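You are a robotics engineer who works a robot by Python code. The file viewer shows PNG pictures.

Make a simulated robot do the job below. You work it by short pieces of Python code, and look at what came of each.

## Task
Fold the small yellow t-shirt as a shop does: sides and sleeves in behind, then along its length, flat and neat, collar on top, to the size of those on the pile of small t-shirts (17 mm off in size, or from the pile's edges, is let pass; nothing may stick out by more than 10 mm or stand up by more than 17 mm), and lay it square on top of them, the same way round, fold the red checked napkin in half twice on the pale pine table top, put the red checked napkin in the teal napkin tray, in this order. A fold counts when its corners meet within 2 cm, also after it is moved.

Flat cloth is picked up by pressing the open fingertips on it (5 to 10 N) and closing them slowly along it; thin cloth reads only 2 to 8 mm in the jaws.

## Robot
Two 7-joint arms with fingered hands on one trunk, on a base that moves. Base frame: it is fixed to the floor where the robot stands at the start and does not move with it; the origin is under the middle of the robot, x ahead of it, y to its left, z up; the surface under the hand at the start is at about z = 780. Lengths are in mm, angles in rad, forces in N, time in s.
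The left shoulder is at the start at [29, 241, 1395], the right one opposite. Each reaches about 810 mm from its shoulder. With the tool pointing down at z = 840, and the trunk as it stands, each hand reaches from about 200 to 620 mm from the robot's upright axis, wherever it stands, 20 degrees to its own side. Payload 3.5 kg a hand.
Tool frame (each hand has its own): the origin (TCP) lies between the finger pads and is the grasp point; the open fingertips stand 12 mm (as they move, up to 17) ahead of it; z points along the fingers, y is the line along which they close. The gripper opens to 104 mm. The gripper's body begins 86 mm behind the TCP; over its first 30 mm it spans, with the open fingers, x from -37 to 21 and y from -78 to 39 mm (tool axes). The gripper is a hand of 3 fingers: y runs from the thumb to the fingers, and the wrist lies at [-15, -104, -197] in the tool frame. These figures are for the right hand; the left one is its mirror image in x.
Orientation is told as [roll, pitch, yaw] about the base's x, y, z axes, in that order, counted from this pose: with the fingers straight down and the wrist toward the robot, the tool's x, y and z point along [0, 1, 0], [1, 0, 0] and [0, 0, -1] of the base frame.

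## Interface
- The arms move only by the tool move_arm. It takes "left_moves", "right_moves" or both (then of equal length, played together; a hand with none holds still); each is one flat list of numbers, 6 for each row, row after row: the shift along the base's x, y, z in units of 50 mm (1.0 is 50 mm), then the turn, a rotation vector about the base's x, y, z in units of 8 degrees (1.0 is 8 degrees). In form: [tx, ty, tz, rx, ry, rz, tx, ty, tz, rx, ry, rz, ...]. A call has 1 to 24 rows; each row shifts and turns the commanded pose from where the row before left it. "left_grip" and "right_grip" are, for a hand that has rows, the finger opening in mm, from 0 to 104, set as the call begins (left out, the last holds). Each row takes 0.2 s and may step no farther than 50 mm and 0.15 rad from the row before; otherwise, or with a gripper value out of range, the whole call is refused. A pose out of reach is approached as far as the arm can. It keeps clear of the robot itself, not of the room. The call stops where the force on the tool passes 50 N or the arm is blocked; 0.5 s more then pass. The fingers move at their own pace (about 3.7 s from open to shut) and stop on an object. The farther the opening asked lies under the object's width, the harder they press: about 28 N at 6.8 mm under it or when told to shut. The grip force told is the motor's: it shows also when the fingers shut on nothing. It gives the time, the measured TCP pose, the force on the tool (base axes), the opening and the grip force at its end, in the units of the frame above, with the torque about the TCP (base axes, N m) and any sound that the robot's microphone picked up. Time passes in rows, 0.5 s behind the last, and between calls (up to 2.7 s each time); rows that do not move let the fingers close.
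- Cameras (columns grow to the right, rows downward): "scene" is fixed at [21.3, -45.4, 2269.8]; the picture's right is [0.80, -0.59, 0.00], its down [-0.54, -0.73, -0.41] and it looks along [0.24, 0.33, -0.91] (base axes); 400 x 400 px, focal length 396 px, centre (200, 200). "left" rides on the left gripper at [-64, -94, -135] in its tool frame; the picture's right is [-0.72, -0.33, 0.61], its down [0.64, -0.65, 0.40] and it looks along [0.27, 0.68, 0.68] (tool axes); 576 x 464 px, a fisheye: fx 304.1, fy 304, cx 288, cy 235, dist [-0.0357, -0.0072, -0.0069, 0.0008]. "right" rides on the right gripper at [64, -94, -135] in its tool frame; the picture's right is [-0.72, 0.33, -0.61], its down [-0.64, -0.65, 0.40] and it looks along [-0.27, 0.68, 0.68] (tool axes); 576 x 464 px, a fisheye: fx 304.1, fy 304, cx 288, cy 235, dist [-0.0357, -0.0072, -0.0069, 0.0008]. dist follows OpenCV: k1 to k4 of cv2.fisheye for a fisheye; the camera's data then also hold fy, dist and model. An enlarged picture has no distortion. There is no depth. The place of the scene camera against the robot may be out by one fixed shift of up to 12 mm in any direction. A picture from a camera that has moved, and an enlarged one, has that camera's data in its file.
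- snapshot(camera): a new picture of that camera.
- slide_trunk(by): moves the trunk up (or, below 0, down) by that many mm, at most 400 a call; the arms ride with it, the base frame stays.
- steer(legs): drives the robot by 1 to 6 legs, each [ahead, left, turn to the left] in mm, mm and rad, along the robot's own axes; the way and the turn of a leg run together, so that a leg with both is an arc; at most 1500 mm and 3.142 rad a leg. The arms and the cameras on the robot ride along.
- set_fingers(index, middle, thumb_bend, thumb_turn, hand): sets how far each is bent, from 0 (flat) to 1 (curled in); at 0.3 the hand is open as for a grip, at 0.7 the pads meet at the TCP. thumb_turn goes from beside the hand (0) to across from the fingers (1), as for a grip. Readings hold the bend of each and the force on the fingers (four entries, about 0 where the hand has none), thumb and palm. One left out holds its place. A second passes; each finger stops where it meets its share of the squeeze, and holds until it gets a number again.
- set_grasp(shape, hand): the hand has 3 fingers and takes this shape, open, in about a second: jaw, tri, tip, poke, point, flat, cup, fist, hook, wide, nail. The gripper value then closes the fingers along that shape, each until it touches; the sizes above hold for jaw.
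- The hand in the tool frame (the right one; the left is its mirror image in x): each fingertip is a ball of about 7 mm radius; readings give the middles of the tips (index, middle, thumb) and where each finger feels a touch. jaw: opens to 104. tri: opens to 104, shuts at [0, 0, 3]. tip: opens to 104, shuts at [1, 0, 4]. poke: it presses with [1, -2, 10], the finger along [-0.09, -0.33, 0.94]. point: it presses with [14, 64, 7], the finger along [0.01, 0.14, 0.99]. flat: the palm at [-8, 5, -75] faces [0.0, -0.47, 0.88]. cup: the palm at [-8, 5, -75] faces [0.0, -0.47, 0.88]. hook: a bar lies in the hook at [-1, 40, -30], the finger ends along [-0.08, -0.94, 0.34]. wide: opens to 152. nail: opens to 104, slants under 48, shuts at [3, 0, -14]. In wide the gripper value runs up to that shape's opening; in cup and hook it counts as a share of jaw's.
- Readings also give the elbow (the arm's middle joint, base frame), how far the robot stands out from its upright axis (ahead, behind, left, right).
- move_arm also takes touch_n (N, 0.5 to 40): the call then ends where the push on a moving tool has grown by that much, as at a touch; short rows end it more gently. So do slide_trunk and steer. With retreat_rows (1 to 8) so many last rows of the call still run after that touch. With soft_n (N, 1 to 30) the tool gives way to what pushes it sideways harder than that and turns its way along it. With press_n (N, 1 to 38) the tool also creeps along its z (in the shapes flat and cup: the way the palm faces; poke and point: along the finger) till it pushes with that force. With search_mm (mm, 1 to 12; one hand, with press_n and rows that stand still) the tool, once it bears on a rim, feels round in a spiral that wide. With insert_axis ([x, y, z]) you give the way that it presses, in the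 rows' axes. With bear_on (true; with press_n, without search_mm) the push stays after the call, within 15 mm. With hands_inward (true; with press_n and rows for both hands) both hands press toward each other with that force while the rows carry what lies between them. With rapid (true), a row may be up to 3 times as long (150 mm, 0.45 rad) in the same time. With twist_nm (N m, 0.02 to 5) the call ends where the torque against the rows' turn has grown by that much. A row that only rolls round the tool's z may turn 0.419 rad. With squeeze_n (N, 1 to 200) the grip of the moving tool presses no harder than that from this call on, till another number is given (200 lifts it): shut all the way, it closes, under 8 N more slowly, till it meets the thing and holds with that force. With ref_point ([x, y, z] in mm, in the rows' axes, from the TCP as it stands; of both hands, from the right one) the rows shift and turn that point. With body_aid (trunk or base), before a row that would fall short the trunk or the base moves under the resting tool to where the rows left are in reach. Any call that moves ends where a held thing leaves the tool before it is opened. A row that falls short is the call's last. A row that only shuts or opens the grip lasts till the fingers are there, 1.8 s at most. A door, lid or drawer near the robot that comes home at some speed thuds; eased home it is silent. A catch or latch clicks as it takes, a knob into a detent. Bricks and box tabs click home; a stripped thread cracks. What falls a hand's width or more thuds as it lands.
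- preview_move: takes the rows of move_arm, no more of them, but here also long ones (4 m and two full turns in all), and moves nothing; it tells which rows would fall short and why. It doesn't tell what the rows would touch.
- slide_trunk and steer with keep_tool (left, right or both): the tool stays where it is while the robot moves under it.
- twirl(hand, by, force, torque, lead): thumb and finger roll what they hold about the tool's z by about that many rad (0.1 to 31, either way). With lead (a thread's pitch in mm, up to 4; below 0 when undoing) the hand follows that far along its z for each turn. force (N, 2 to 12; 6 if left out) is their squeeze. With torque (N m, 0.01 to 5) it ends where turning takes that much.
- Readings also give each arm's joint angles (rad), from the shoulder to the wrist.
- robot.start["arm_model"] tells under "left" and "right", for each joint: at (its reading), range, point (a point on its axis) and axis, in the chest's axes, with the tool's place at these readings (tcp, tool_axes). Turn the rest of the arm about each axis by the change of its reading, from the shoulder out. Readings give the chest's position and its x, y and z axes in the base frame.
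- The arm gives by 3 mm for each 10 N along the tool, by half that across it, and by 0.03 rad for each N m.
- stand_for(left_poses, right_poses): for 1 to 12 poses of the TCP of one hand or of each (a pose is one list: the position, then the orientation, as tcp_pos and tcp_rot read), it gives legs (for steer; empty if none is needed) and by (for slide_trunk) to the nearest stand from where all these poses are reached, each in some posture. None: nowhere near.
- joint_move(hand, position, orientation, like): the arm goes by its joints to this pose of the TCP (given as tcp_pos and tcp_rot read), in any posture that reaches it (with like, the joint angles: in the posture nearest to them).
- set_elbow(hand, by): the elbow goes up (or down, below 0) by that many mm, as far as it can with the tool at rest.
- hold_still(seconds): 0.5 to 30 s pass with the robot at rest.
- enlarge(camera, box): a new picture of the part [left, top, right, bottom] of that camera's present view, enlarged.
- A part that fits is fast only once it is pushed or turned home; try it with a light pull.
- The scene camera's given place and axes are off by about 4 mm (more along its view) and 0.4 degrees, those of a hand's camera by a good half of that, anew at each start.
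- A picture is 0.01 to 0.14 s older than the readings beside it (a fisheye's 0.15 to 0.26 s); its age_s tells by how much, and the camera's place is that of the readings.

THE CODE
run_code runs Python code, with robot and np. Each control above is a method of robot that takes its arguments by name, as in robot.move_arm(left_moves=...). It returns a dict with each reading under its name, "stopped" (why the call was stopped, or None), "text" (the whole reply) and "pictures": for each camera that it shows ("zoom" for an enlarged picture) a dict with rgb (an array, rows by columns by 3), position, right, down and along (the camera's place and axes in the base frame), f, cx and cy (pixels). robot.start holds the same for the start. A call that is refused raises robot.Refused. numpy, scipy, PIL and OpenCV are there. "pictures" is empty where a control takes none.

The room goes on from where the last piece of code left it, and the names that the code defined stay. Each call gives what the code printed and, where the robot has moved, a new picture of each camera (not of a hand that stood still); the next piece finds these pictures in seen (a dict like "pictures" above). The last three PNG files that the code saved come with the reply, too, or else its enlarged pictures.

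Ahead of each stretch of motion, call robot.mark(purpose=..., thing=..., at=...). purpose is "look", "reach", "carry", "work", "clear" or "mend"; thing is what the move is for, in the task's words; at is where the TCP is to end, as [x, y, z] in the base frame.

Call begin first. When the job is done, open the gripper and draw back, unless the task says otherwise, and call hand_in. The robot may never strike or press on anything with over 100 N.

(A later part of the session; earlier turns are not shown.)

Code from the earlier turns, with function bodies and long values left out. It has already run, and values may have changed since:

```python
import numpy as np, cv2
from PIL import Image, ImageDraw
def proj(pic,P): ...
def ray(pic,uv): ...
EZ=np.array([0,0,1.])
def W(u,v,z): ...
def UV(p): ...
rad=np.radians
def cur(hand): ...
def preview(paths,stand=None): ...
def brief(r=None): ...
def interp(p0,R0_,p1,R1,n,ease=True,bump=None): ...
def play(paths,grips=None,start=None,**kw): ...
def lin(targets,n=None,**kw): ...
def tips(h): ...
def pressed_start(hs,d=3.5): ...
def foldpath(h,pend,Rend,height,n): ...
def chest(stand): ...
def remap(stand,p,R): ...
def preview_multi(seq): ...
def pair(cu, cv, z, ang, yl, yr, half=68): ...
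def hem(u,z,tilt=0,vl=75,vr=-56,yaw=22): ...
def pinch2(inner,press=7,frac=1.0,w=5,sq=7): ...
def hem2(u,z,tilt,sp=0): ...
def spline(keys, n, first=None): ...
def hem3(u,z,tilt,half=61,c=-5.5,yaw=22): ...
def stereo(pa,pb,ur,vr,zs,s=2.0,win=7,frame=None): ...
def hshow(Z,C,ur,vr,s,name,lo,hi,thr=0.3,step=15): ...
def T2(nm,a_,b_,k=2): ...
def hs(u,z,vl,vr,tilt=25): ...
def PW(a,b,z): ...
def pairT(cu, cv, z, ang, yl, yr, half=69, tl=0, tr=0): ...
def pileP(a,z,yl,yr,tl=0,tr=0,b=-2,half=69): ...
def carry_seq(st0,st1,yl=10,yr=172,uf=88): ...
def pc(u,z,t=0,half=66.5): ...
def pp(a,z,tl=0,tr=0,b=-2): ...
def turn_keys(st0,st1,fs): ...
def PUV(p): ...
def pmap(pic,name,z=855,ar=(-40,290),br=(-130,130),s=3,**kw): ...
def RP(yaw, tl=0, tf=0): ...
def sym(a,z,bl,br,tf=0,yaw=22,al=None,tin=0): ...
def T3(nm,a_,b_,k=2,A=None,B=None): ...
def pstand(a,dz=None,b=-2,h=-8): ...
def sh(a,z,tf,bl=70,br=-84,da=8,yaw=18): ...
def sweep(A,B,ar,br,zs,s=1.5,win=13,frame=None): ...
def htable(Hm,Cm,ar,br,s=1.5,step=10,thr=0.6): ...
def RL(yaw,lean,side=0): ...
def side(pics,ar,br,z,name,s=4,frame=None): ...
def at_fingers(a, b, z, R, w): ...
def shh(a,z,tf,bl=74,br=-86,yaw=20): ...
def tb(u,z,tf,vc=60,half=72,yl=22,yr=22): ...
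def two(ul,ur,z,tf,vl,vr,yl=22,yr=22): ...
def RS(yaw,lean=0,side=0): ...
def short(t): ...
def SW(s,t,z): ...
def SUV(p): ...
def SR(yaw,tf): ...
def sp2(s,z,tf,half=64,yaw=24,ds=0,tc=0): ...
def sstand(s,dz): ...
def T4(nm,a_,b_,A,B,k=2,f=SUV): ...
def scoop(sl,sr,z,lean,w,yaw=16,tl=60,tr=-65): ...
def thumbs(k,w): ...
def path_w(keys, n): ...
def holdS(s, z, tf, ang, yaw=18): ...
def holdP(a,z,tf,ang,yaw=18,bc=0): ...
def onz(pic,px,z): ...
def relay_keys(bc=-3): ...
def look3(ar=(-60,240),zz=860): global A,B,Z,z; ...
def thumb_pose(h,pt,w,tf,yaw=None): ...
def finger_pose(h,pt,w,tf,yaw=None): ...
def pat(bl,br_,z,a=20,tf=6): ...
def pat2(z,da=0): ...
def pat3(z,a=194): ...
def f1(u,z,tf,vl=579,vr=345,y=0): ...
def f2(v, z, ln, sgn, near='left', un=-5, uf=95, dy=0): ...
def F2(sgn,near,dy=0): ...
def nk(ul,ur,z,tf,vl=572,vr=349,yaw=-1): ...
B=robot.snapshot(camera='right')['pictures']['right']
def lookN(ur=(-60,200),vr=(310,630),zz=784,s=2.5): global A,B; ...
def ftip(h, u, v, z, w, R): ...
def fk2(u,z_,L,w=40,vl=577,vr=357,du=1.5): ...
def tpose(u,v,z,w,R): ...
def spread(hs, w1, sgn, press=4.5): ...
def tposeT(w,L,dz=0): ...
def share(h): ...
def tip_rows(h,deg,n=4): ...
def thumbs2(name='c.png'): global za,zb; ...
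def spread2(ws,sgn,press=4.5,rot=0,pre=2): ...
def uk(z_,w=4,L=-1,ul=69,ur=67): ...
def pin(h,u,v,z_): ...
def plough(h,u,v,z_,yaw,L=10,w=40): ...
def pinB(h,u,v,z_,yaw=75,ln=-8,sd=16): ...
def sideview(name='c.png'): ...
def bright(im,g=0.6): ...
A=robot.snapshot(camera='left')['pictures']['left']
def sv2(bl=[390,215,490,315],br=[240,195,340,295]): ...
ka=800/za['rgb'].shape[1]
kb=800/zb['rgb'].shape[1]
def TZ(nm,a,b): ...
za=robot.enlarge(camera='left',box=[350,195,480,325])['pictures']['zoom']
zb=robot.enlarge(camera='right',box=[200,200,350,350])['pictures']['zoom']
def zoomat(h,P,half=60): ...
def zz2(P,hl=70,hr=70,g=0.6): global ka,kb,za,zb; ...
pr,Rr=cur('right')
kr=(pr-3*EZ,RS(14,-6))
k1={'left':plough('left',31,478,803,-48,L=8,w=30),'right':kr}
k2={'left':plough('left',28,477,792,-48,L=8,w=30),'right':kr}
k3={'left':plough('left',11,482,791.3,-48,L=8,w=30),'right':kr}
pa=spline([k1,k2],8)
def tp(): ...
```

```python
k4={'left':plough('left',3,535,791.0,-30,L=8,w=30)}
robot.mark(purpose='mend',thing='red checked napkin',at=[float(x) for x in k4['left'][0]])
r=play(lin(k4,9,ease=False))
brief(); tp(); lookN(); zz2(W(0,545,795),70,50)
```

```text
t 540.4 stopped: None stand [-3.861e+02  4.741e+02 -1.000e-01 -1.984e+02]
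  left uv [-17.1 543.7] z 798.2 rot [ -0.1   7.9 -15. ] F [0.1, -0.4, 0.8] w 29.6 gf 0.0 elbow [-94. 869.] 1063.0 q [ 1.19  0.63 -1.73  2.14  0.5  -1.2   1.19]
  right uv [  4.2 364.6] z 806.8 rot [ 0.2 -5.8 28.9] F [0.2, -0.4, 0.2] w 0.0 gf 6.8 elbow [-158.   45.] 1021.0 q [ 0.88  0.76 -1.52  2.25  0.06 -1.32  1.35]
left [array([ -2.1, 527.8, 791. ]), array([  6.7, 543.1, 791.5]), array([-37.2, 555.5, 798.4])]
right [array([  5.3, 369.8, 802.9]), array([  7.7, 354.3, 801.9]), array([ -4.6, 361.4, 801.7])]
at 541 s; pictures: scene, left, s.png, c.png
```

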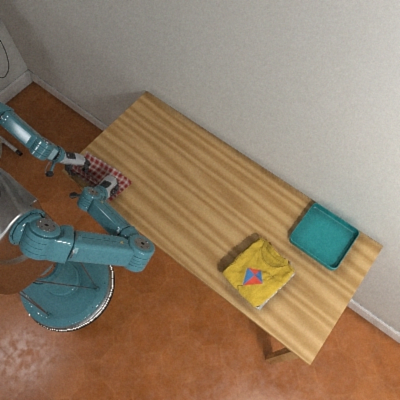

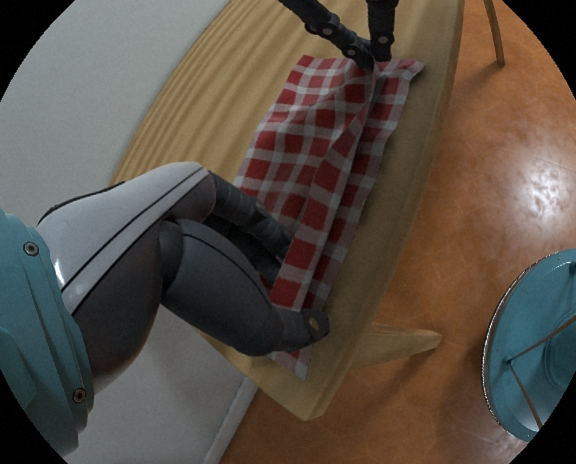

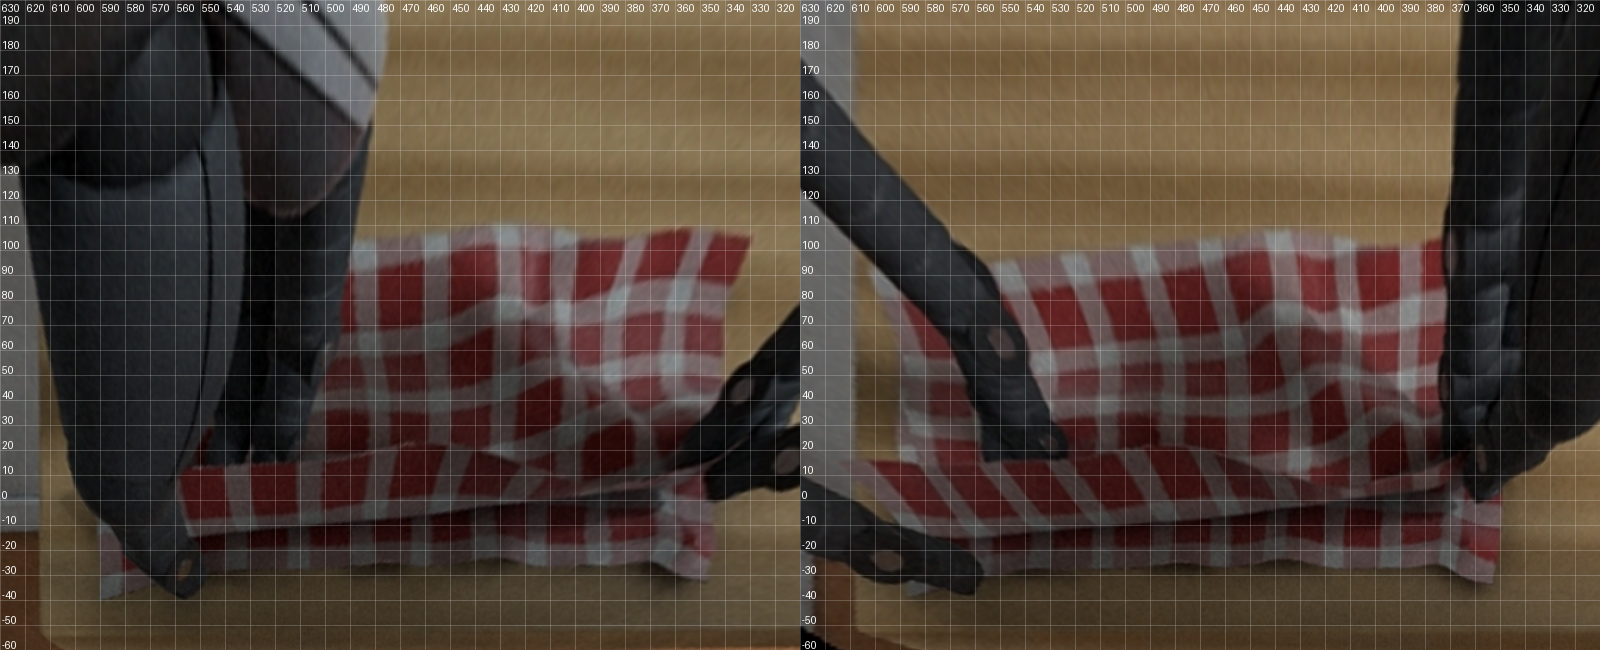

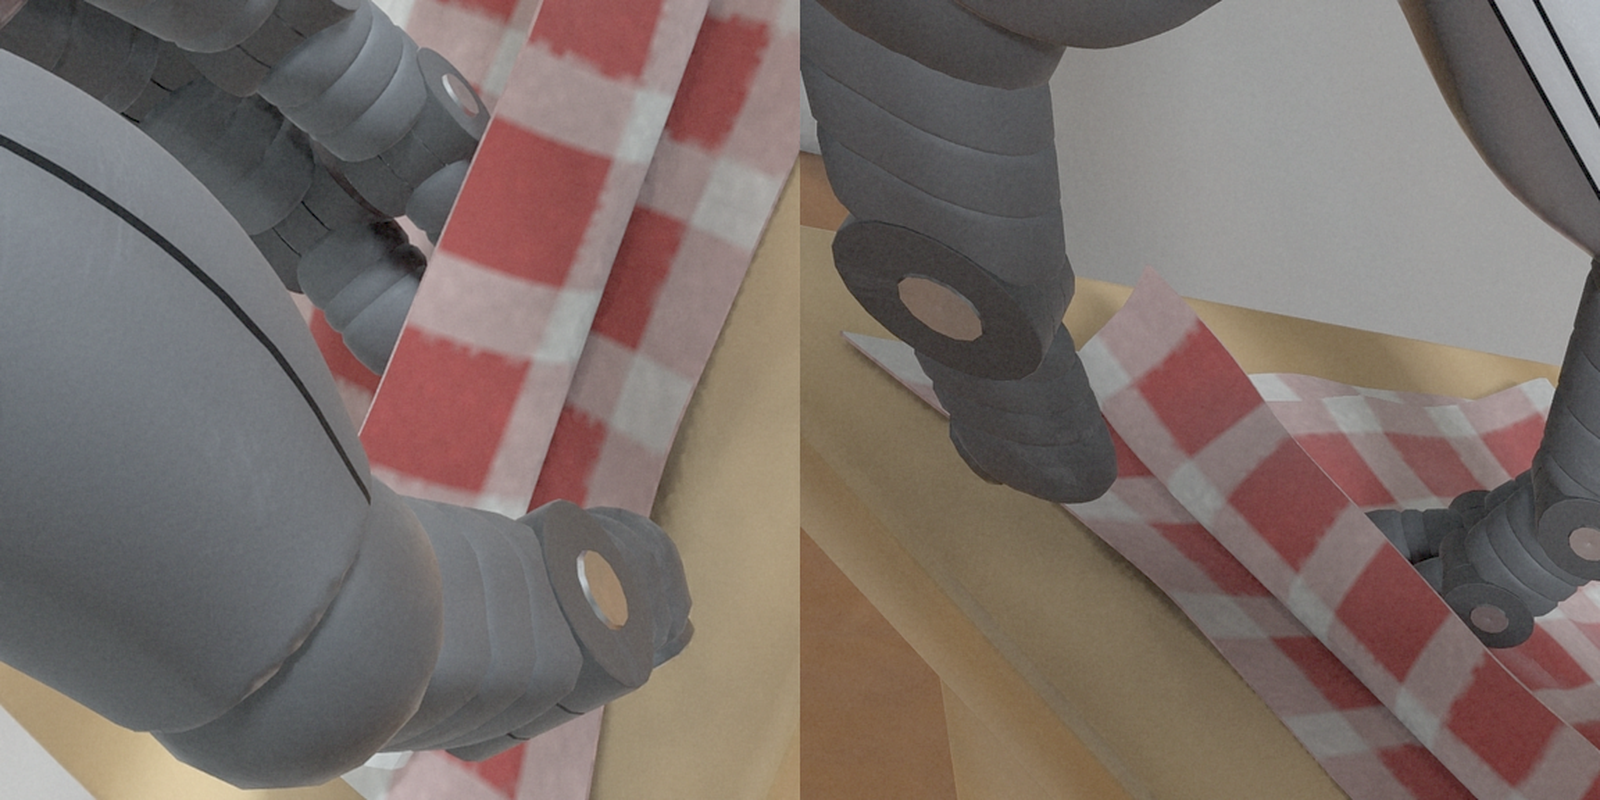

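```python
k5={'left':plough('left',-3,577,791.2,-6,L=8,w=30)}
robot.mark(purpose='mend',thing='red checked napkin',at=[float(x) for x in k5['left'][0]])
pa=lin(k5,7)
r=play(pa)
ws=[24.4,18.8,13.2,8,8,8,8]
pa={'left':[plough('left',-3,577,791.2,-6,L=8-4*min(1,(i+1)/5),w=w_) for i,w_ in enumerate(ws)]}
brief(); tp(); lookN(); zz2(W(-5,580,795),70,40)
```

```text
t 542.3 stopped: None stand [-3.861e+02  4.741e+02 -1.000e-01 -1.986e+02]
  left uv [-24.3 577. ] z 798.2 rot [-0.3  8.2  9.1] F [-0.1, -0.6, 0.0] w 29.6 gf 0.1 elbow [-111.  878.] 1047.0 q [ 1.1   0.67 -1.67  2.22  0.4  -1.47  1.54]
  right uv [  4.2 364.6] z 806.8 rot [ 0.2 -5.8 28.9] F [0.5, -0.3, 0.0] w 0.0 gf 6.8 elbow [-158.   45.] 1021.0 q [ 0.88  0.76 -1.52  2.25  0.06 -1.32  1.35]
left [array([ -4.1, 568.6, 790.9]), array([ -2.3, 586.1, 791.4]), array([-47.5, 579.5, 798.5])]
right [array([  5.3, 369.8, 802.9]), array([  7.7, 354.3, 801.9]), array([ -4.6, 361.4, 801.7])]
at 542 s; pictures: scene, left, s.png, c.png
```

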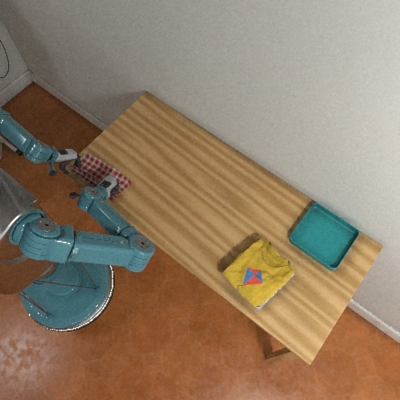

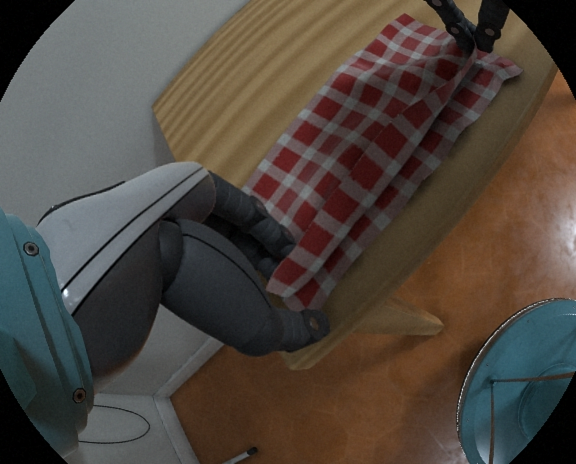

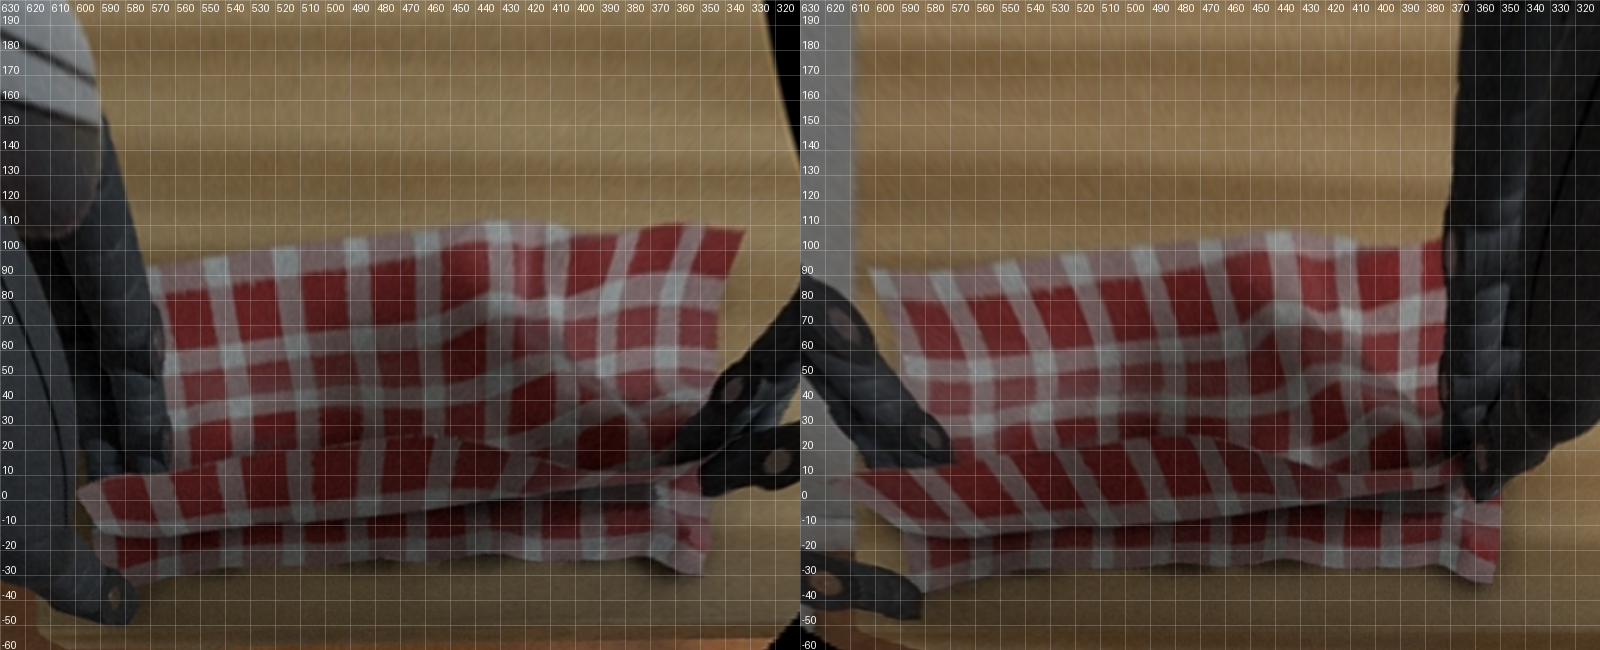

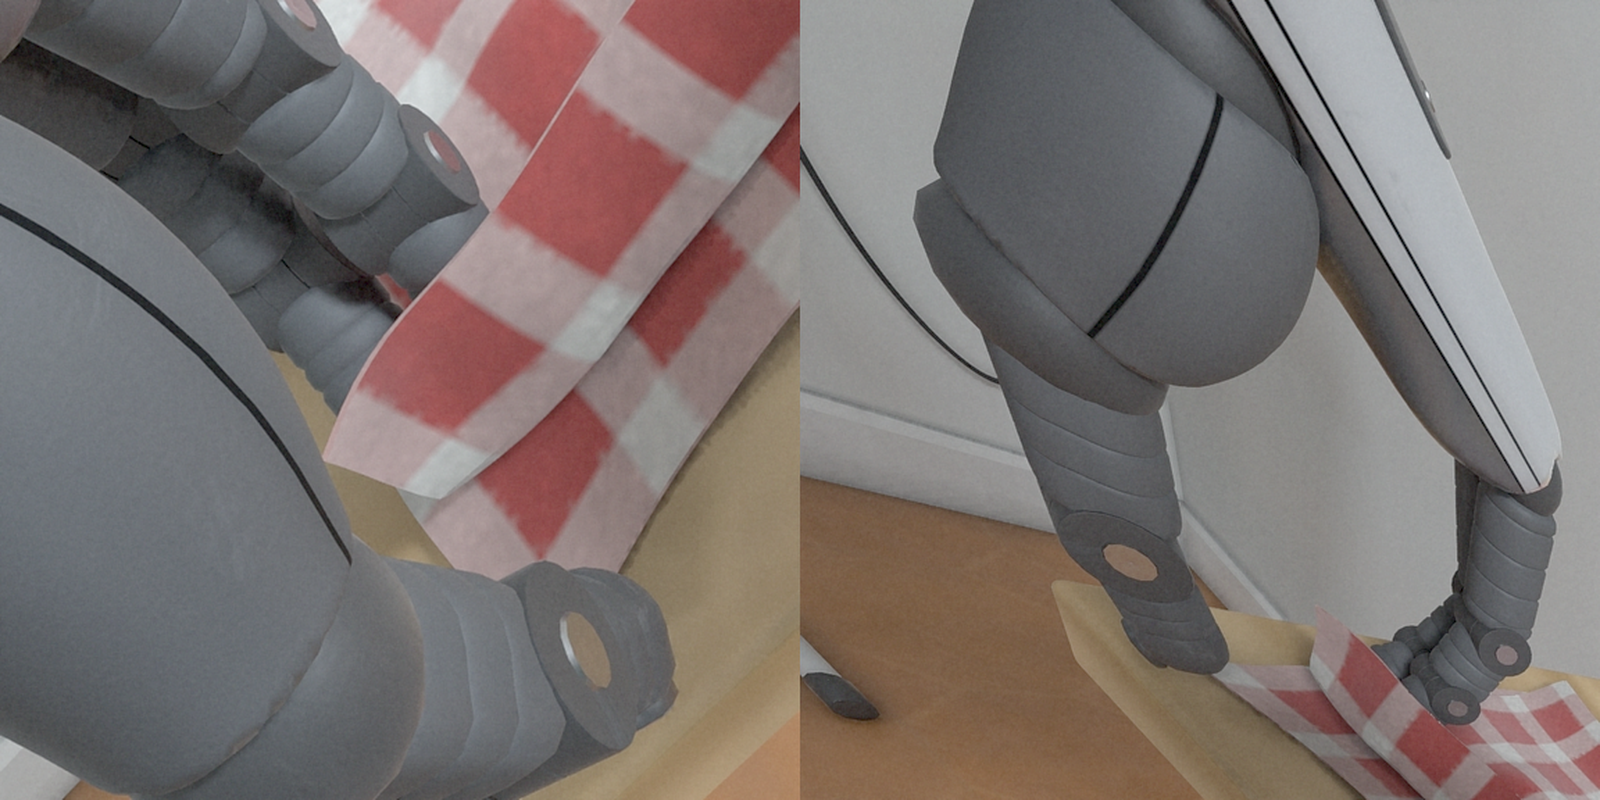

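```python
ws=[24.4,18.8,13.2,7.6,2,-1,-1,-1]
pa={'left':[plough('left',-3,577,791.2,-6,L=8-4*min(1,(i+1)/5),w=w_) for i,w_ in enumerate(ws)]}
r=play(pa,grips={'left':0},squeeze_n=7)
brief(); tp(); lookN(); zz2(W(-5,580,795),70,40)
```

```text
t 544.2 stopped: None stand [-3.861e+02  4.741e+02 -1.000e-01 -1.986e+02]
  left uv [ -9.8 575.1] z 795.7 rot [0.3 3.9 9.1] F [-0.4, -0.1, 0.0] w 0.0 gf 6.8 elbow [-112.  875.] 1043.0 q [ 1.09  0.66 -1.68  2.2   0.3  -1.46  1.56]
  right uv [  4.1 364.6] z 806.8 rot [ 0.2 -5.8 28.9] F [0.2, -0.3, -0.2] w 0.0 gf 7.1 elbow [-158.   45.] 1021.0 q [ 0.88  0.76 -1.52  2.25  0.06 -1.32  1.35]
left [array([-10.3, 568.5, 792.8]), array([ -9.4, 586. , 792.8]), array([-20.5, 576.8, 792.2])]
right [array([  5.2, 369.8, 802.9]), array([  7.6, 354.4, 801.9]), array([ -4.7, 361.4, 801.7])]
at 544 s; pictures: scene, left, s.png, c.png
```

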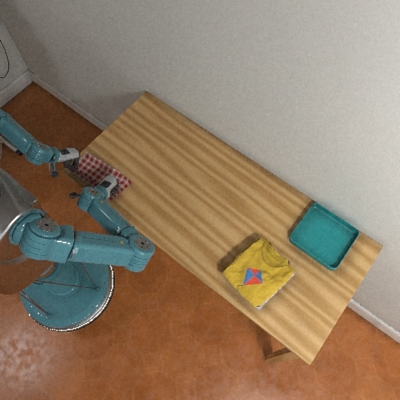

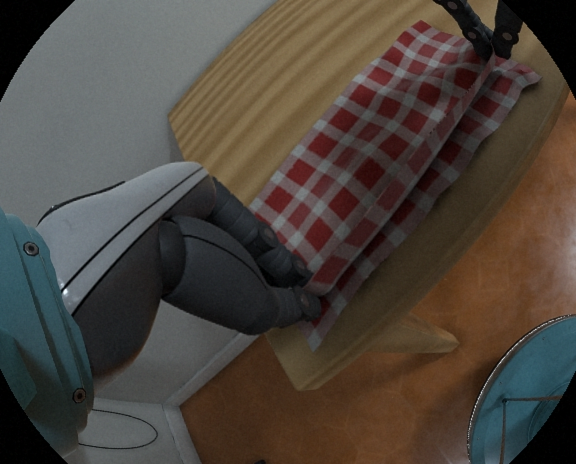

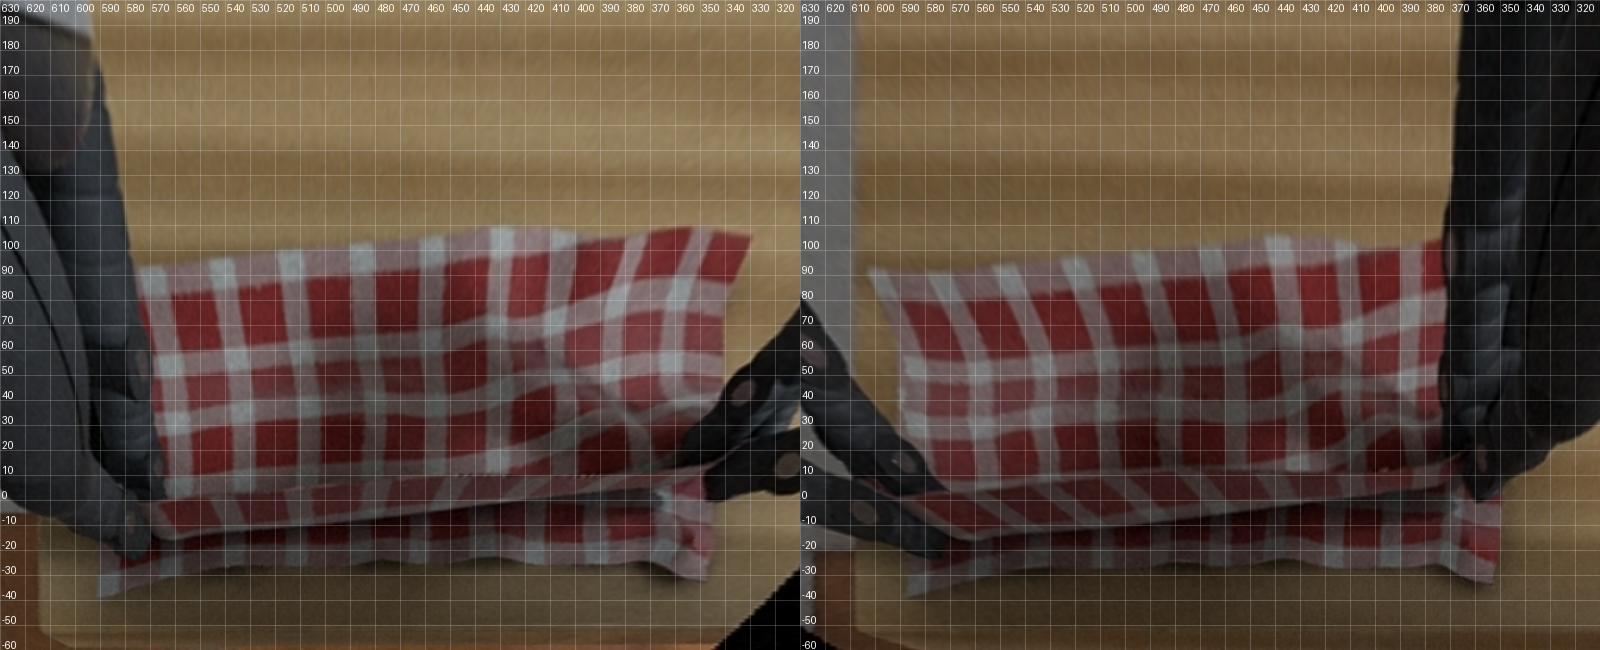

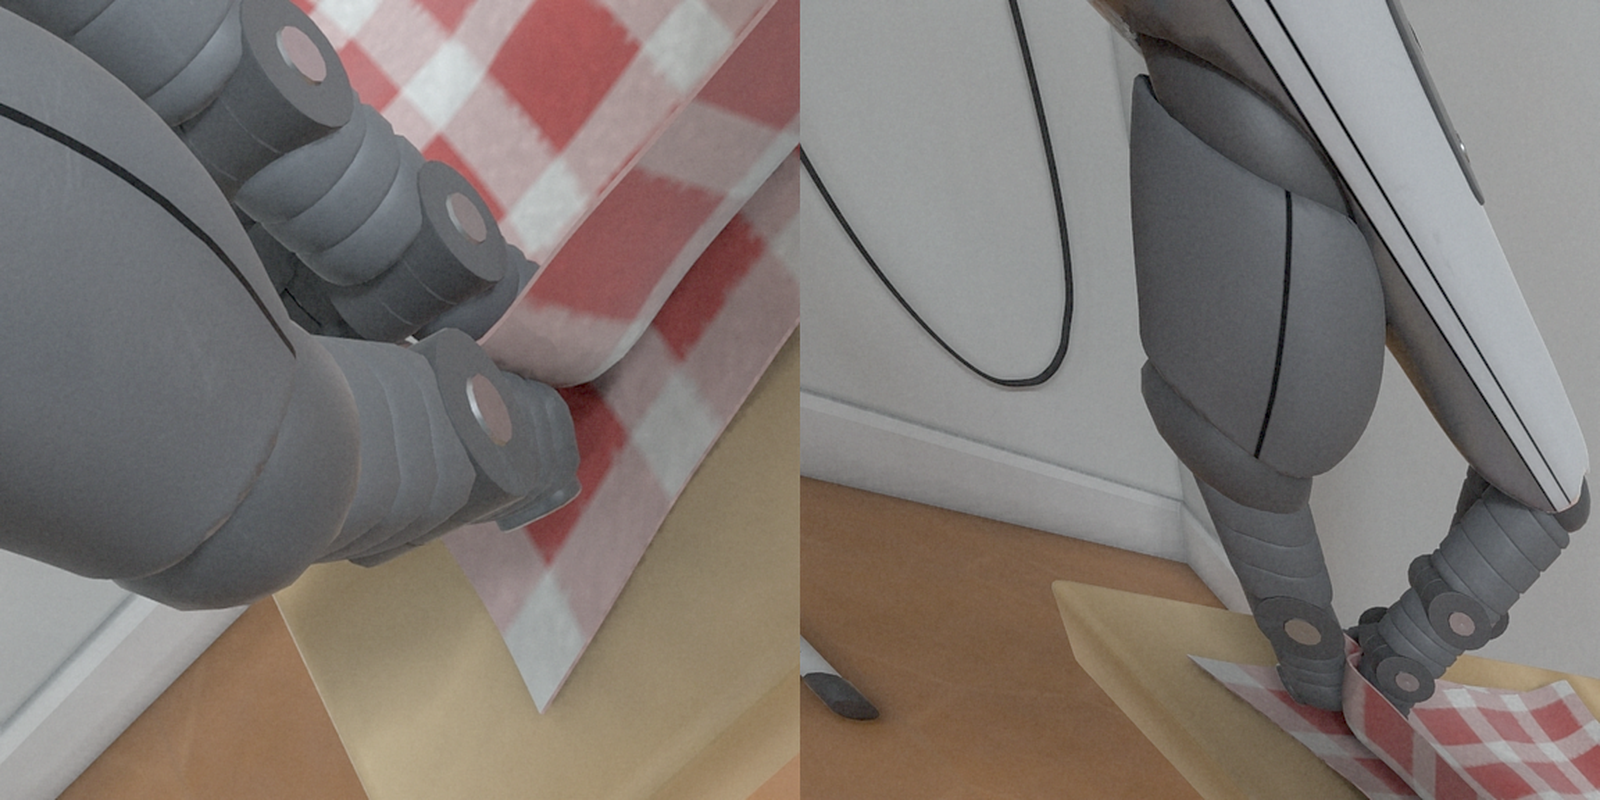

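```python
def gp(h,u,v,z,yaw,lean):
    R=RS(yaw,lean); return (W(u,v,z)-R@np.array([0,-4,3.]),R)
def gpos(h):
    p,R=cur(h); q=p+R@np.array([0,-4,3.]); return np.r_[UV(q)[:2],q[2]].round(1)
print(gpos('left'),gpos('right'))
def arc(a,lean,rad_=(117,119),cu=(93,102),vv=(577,363),yw=(0,5)):
    # a: angle of the top layer over the table (deg), 0 = laid toward me
    return {h:gp(h,cu[i]-rad_[i]*np.cos(rad(a)),vv[i],783+rad_[i]*np.sin(rad(a)),yw[i],lean) for i,h in enumerate(('left','right'))}
keys=[arc(25,-8,(110,108),yw=(-3,10)),arc(52,-10,(116,116)),arc(78,-6,(121,124))]
up=spline(keys,14)
print(preview(up))
endk=[arc(50,-15),arc(25,-25),arc(7,-30)]
full={h:up[h][1::2]+[k[h] for k in endk] for h in up}
print(preview(full))
robot.mark(purpose='mend',thing='red checked napkin',at=[float(x) for x in keys[-1]['right'][0]])
r=play(up)
brief(); print(gpos('left'),gpos('right')); lookN()
```

```text
[-14.  575.6 793. ] [6.000e-01 3.638e+02 8.034e+02]
every row is in reach
every row is in reach
t 547.7 stopped: None stand [-3.862e+02  4.741e+02 -1.000e-01 -1.980e+02]
  left uv [ 71.9 576.8] z 905.0 rot [-0.3 -6.3 15. ] F [-0.7, 0.5, -0.2] w 0.0 gf 7.2 elbow [-85. 871.] 1085.0 q [ 1.26  0.64 -1.5   2.22  0.41 -1.6   1.52]
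  right uv [ 79.4 363.4] z 907.9 rot [ 0.  -6.4 20.1] F [-0.5, -0.4, -0.4] w 0.0 gf 7.3 elbow [-107.   67.] 1057.0 q [ 1.1   0.67 -1.3   2.21  0.39 -1.54  1.29]
[ 68.3 576.8 901.6] [ 75.8 363.  904.5]
at 548 s; pictures: scene, right, left, s.png
```

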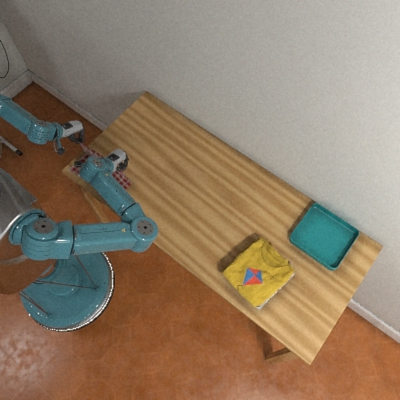

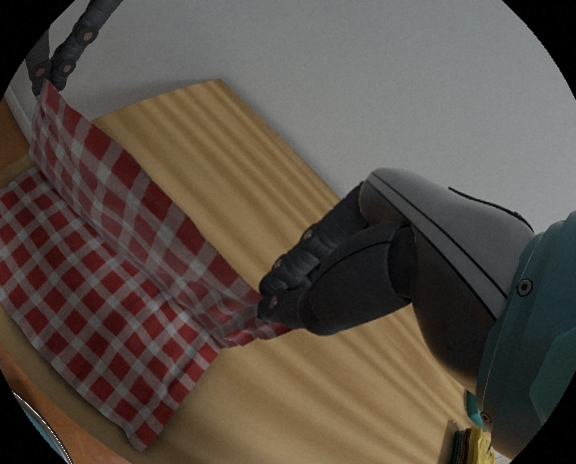

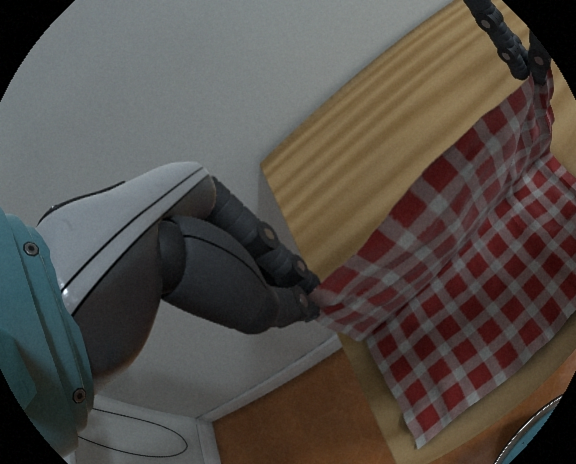

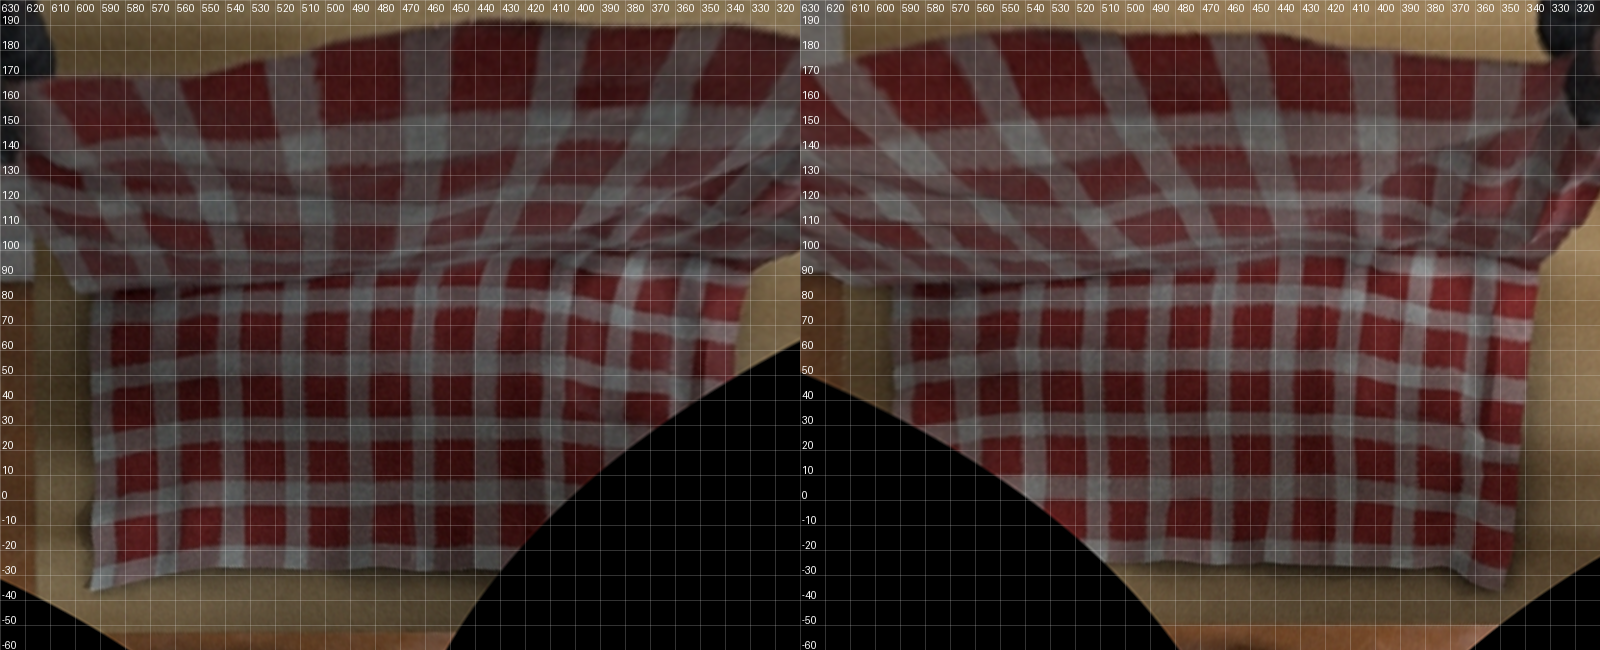

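```python
zz2(W(85,420,820),110,130)
```

```text
at 548 s; pictures: c.png
```

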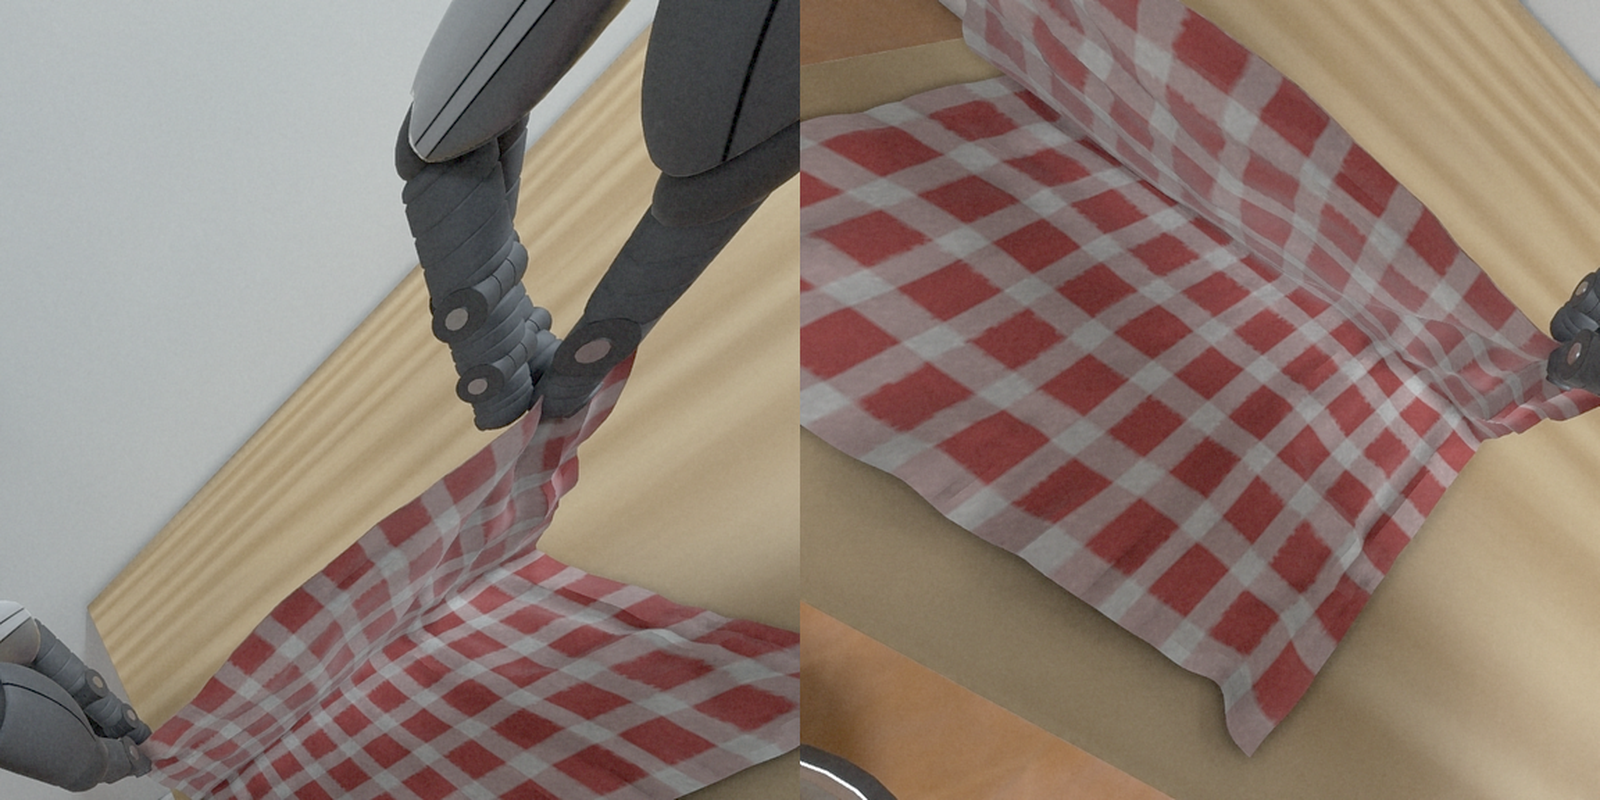

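```python
c=TZ('crease right end',(538,549),(1481,441))
TZ('w5 right edge',(572,568),(1462,468))
TZ('w4 right edge',(622,582),(1432,512))
TZ('w3 right edge',(675,597),(1394,565))
def onp(pic,px,z):
    d=ray(pic,np.array(px,float)); p=pic['position']+d*(z-pic['position'][2])/d[2]; return np.r_[UV(p)[:2],z].round(1)
for z_ in (783,790,797): print(onp(zb,((1252-800)/kb,757/kb),z_))
print(np.linalg.norm(c-W(*gpos('right'))))
zb=zoomat('right',W(40,345,790),75); za=zoomat('left',W(40,598,790),75)
Image.fromarray(bright(np.hstack([za['rgb'],zb['rgb']]))).resize((1600,800),Image.LANCZOS).save('c.png')
```

```text
crease right end [ 81.7 341.5] 803.6 [0.2 0.2]
w5 right edge [ 68.4 340.1] 794.5 [1.8 1.8]
w4 right edge [ 47.2 341.7] 794.9 [0.2 0.2]
w3 right edge [ 25.8 345.3] 798.5 [2.8 2.8]
[-36.4 348.  783. ]
[-36.3 350.  790. ]
[-36.3 351.9 797. ]
103.30793244450506
at 548 s; pictures: c.png
```

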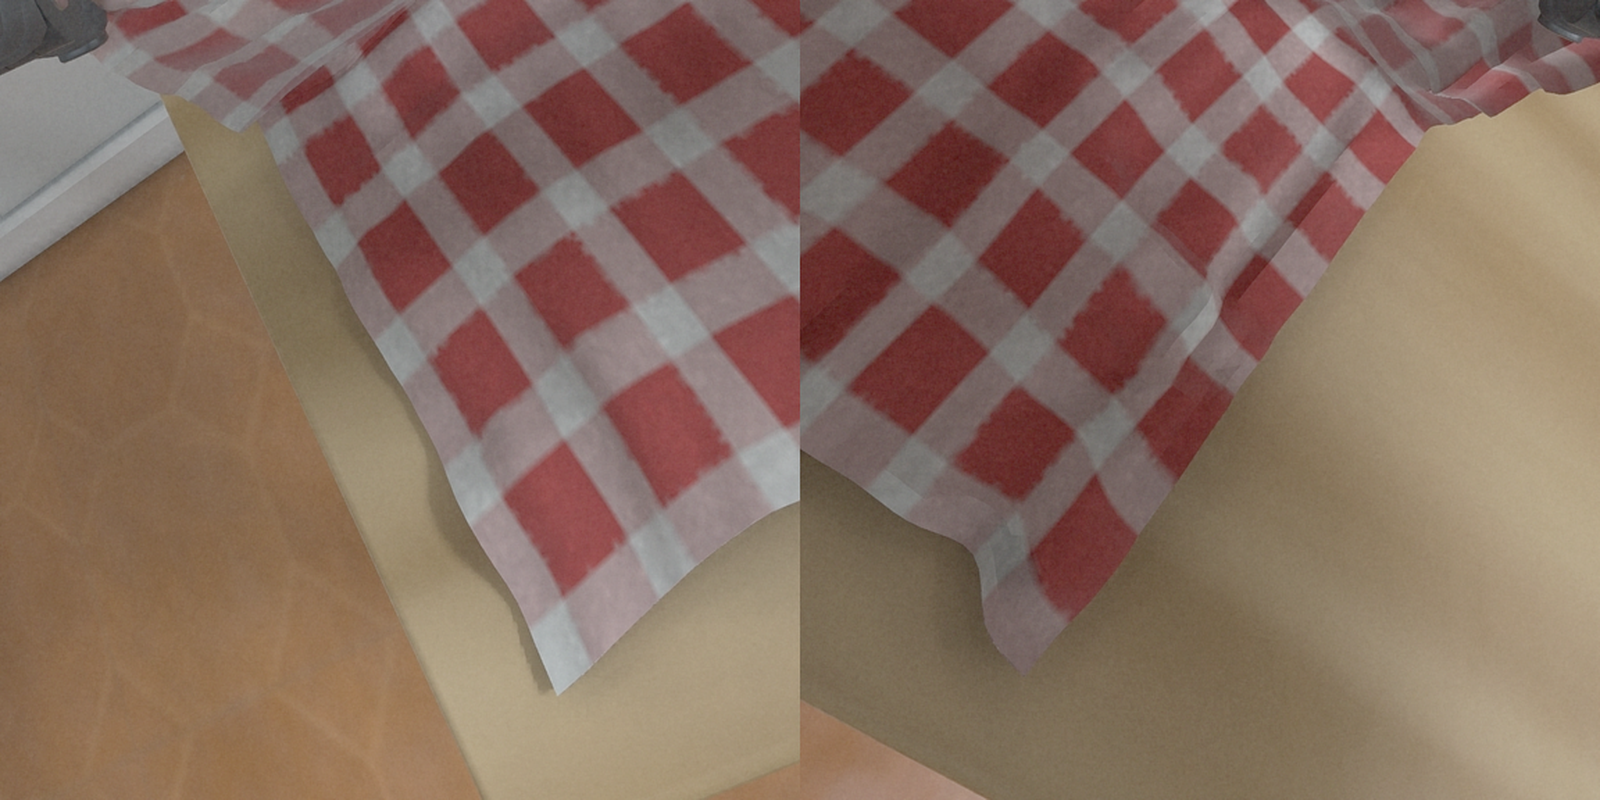

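```python
def G2(l,r,lean,yw=(0,3)): return {'left':gp('left',*l,yw[0],lean),'right':gp('right',*r,yw[1],lean)}
keys=[G2((25,577.5,878),(26,363.5,878),-15),G2((-8,578.5,838),(-9,364.5,840),-25),G2((-19,579,806),(-20,365,808),-30)]
pa=spline(keys,14); print(preview(pa))
robot.mark(purpose='mend',thing='red checked napkin',at=[float(x) for x in keys[-1]['right'][0]])
r=play(pa)
brief(); print(gpos('left'),gpos('right')); tp(); lookN()
def tipsv():
    global za,zb
    za=robot.enlarge(camera='left',box=[216,210,396,390])['pictures']['zoom']; zb=robot.enlarge(camera='right',box=[180,210,360,390])['pictures']['zoom']
    Image.fromarray(bright(np.hstack([za['rgb'],zb['rgb']]))).resize((1600,800),Image.LANCZOS).save('c.png')
tipsv()
```

```text
every row is in reach
t 551.4 stopped: None stand [-3.861e+02  4.741e+02 -1.000e-01 -1.979e+02]
  left uv [-17.5 579. ] z 810.0 rot [  0.  -29.6  15.1] F [-0.2, 0.6, -1.8] w 0.0 gf 6.6 elbow [-138.  857.] 999.0 q [ 0.92  0.58 -1.99  2.21 -0.58 -1.78  1.85]
  right uv [-18.5 364.9] z 812.0 rot [ -0.1 -29.6  18.1] F [-0.8, -0.7, 0.0] w 0.0 gf 6.4 elbow [-186.   65.] 981.0 q [ 0.71  0.68 -1.75  2.24 -0.7  -1.6   1.67]
[-19.5 579.  805.4] [-20.5 364.8 807.4]
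left [array([-16.1, 571.8, 806.6]), array([-16.4, 589.9, 807.1]), array([-24.5, 579.5, 801.2])]
right [array([-15. , 369.9, 809.4]), array([-15.2, 354.3, 808. ]), array([-24.9, 363.6, 803.6])]
at 552 s; pictures: scene, right, left, s.png, c.png
```

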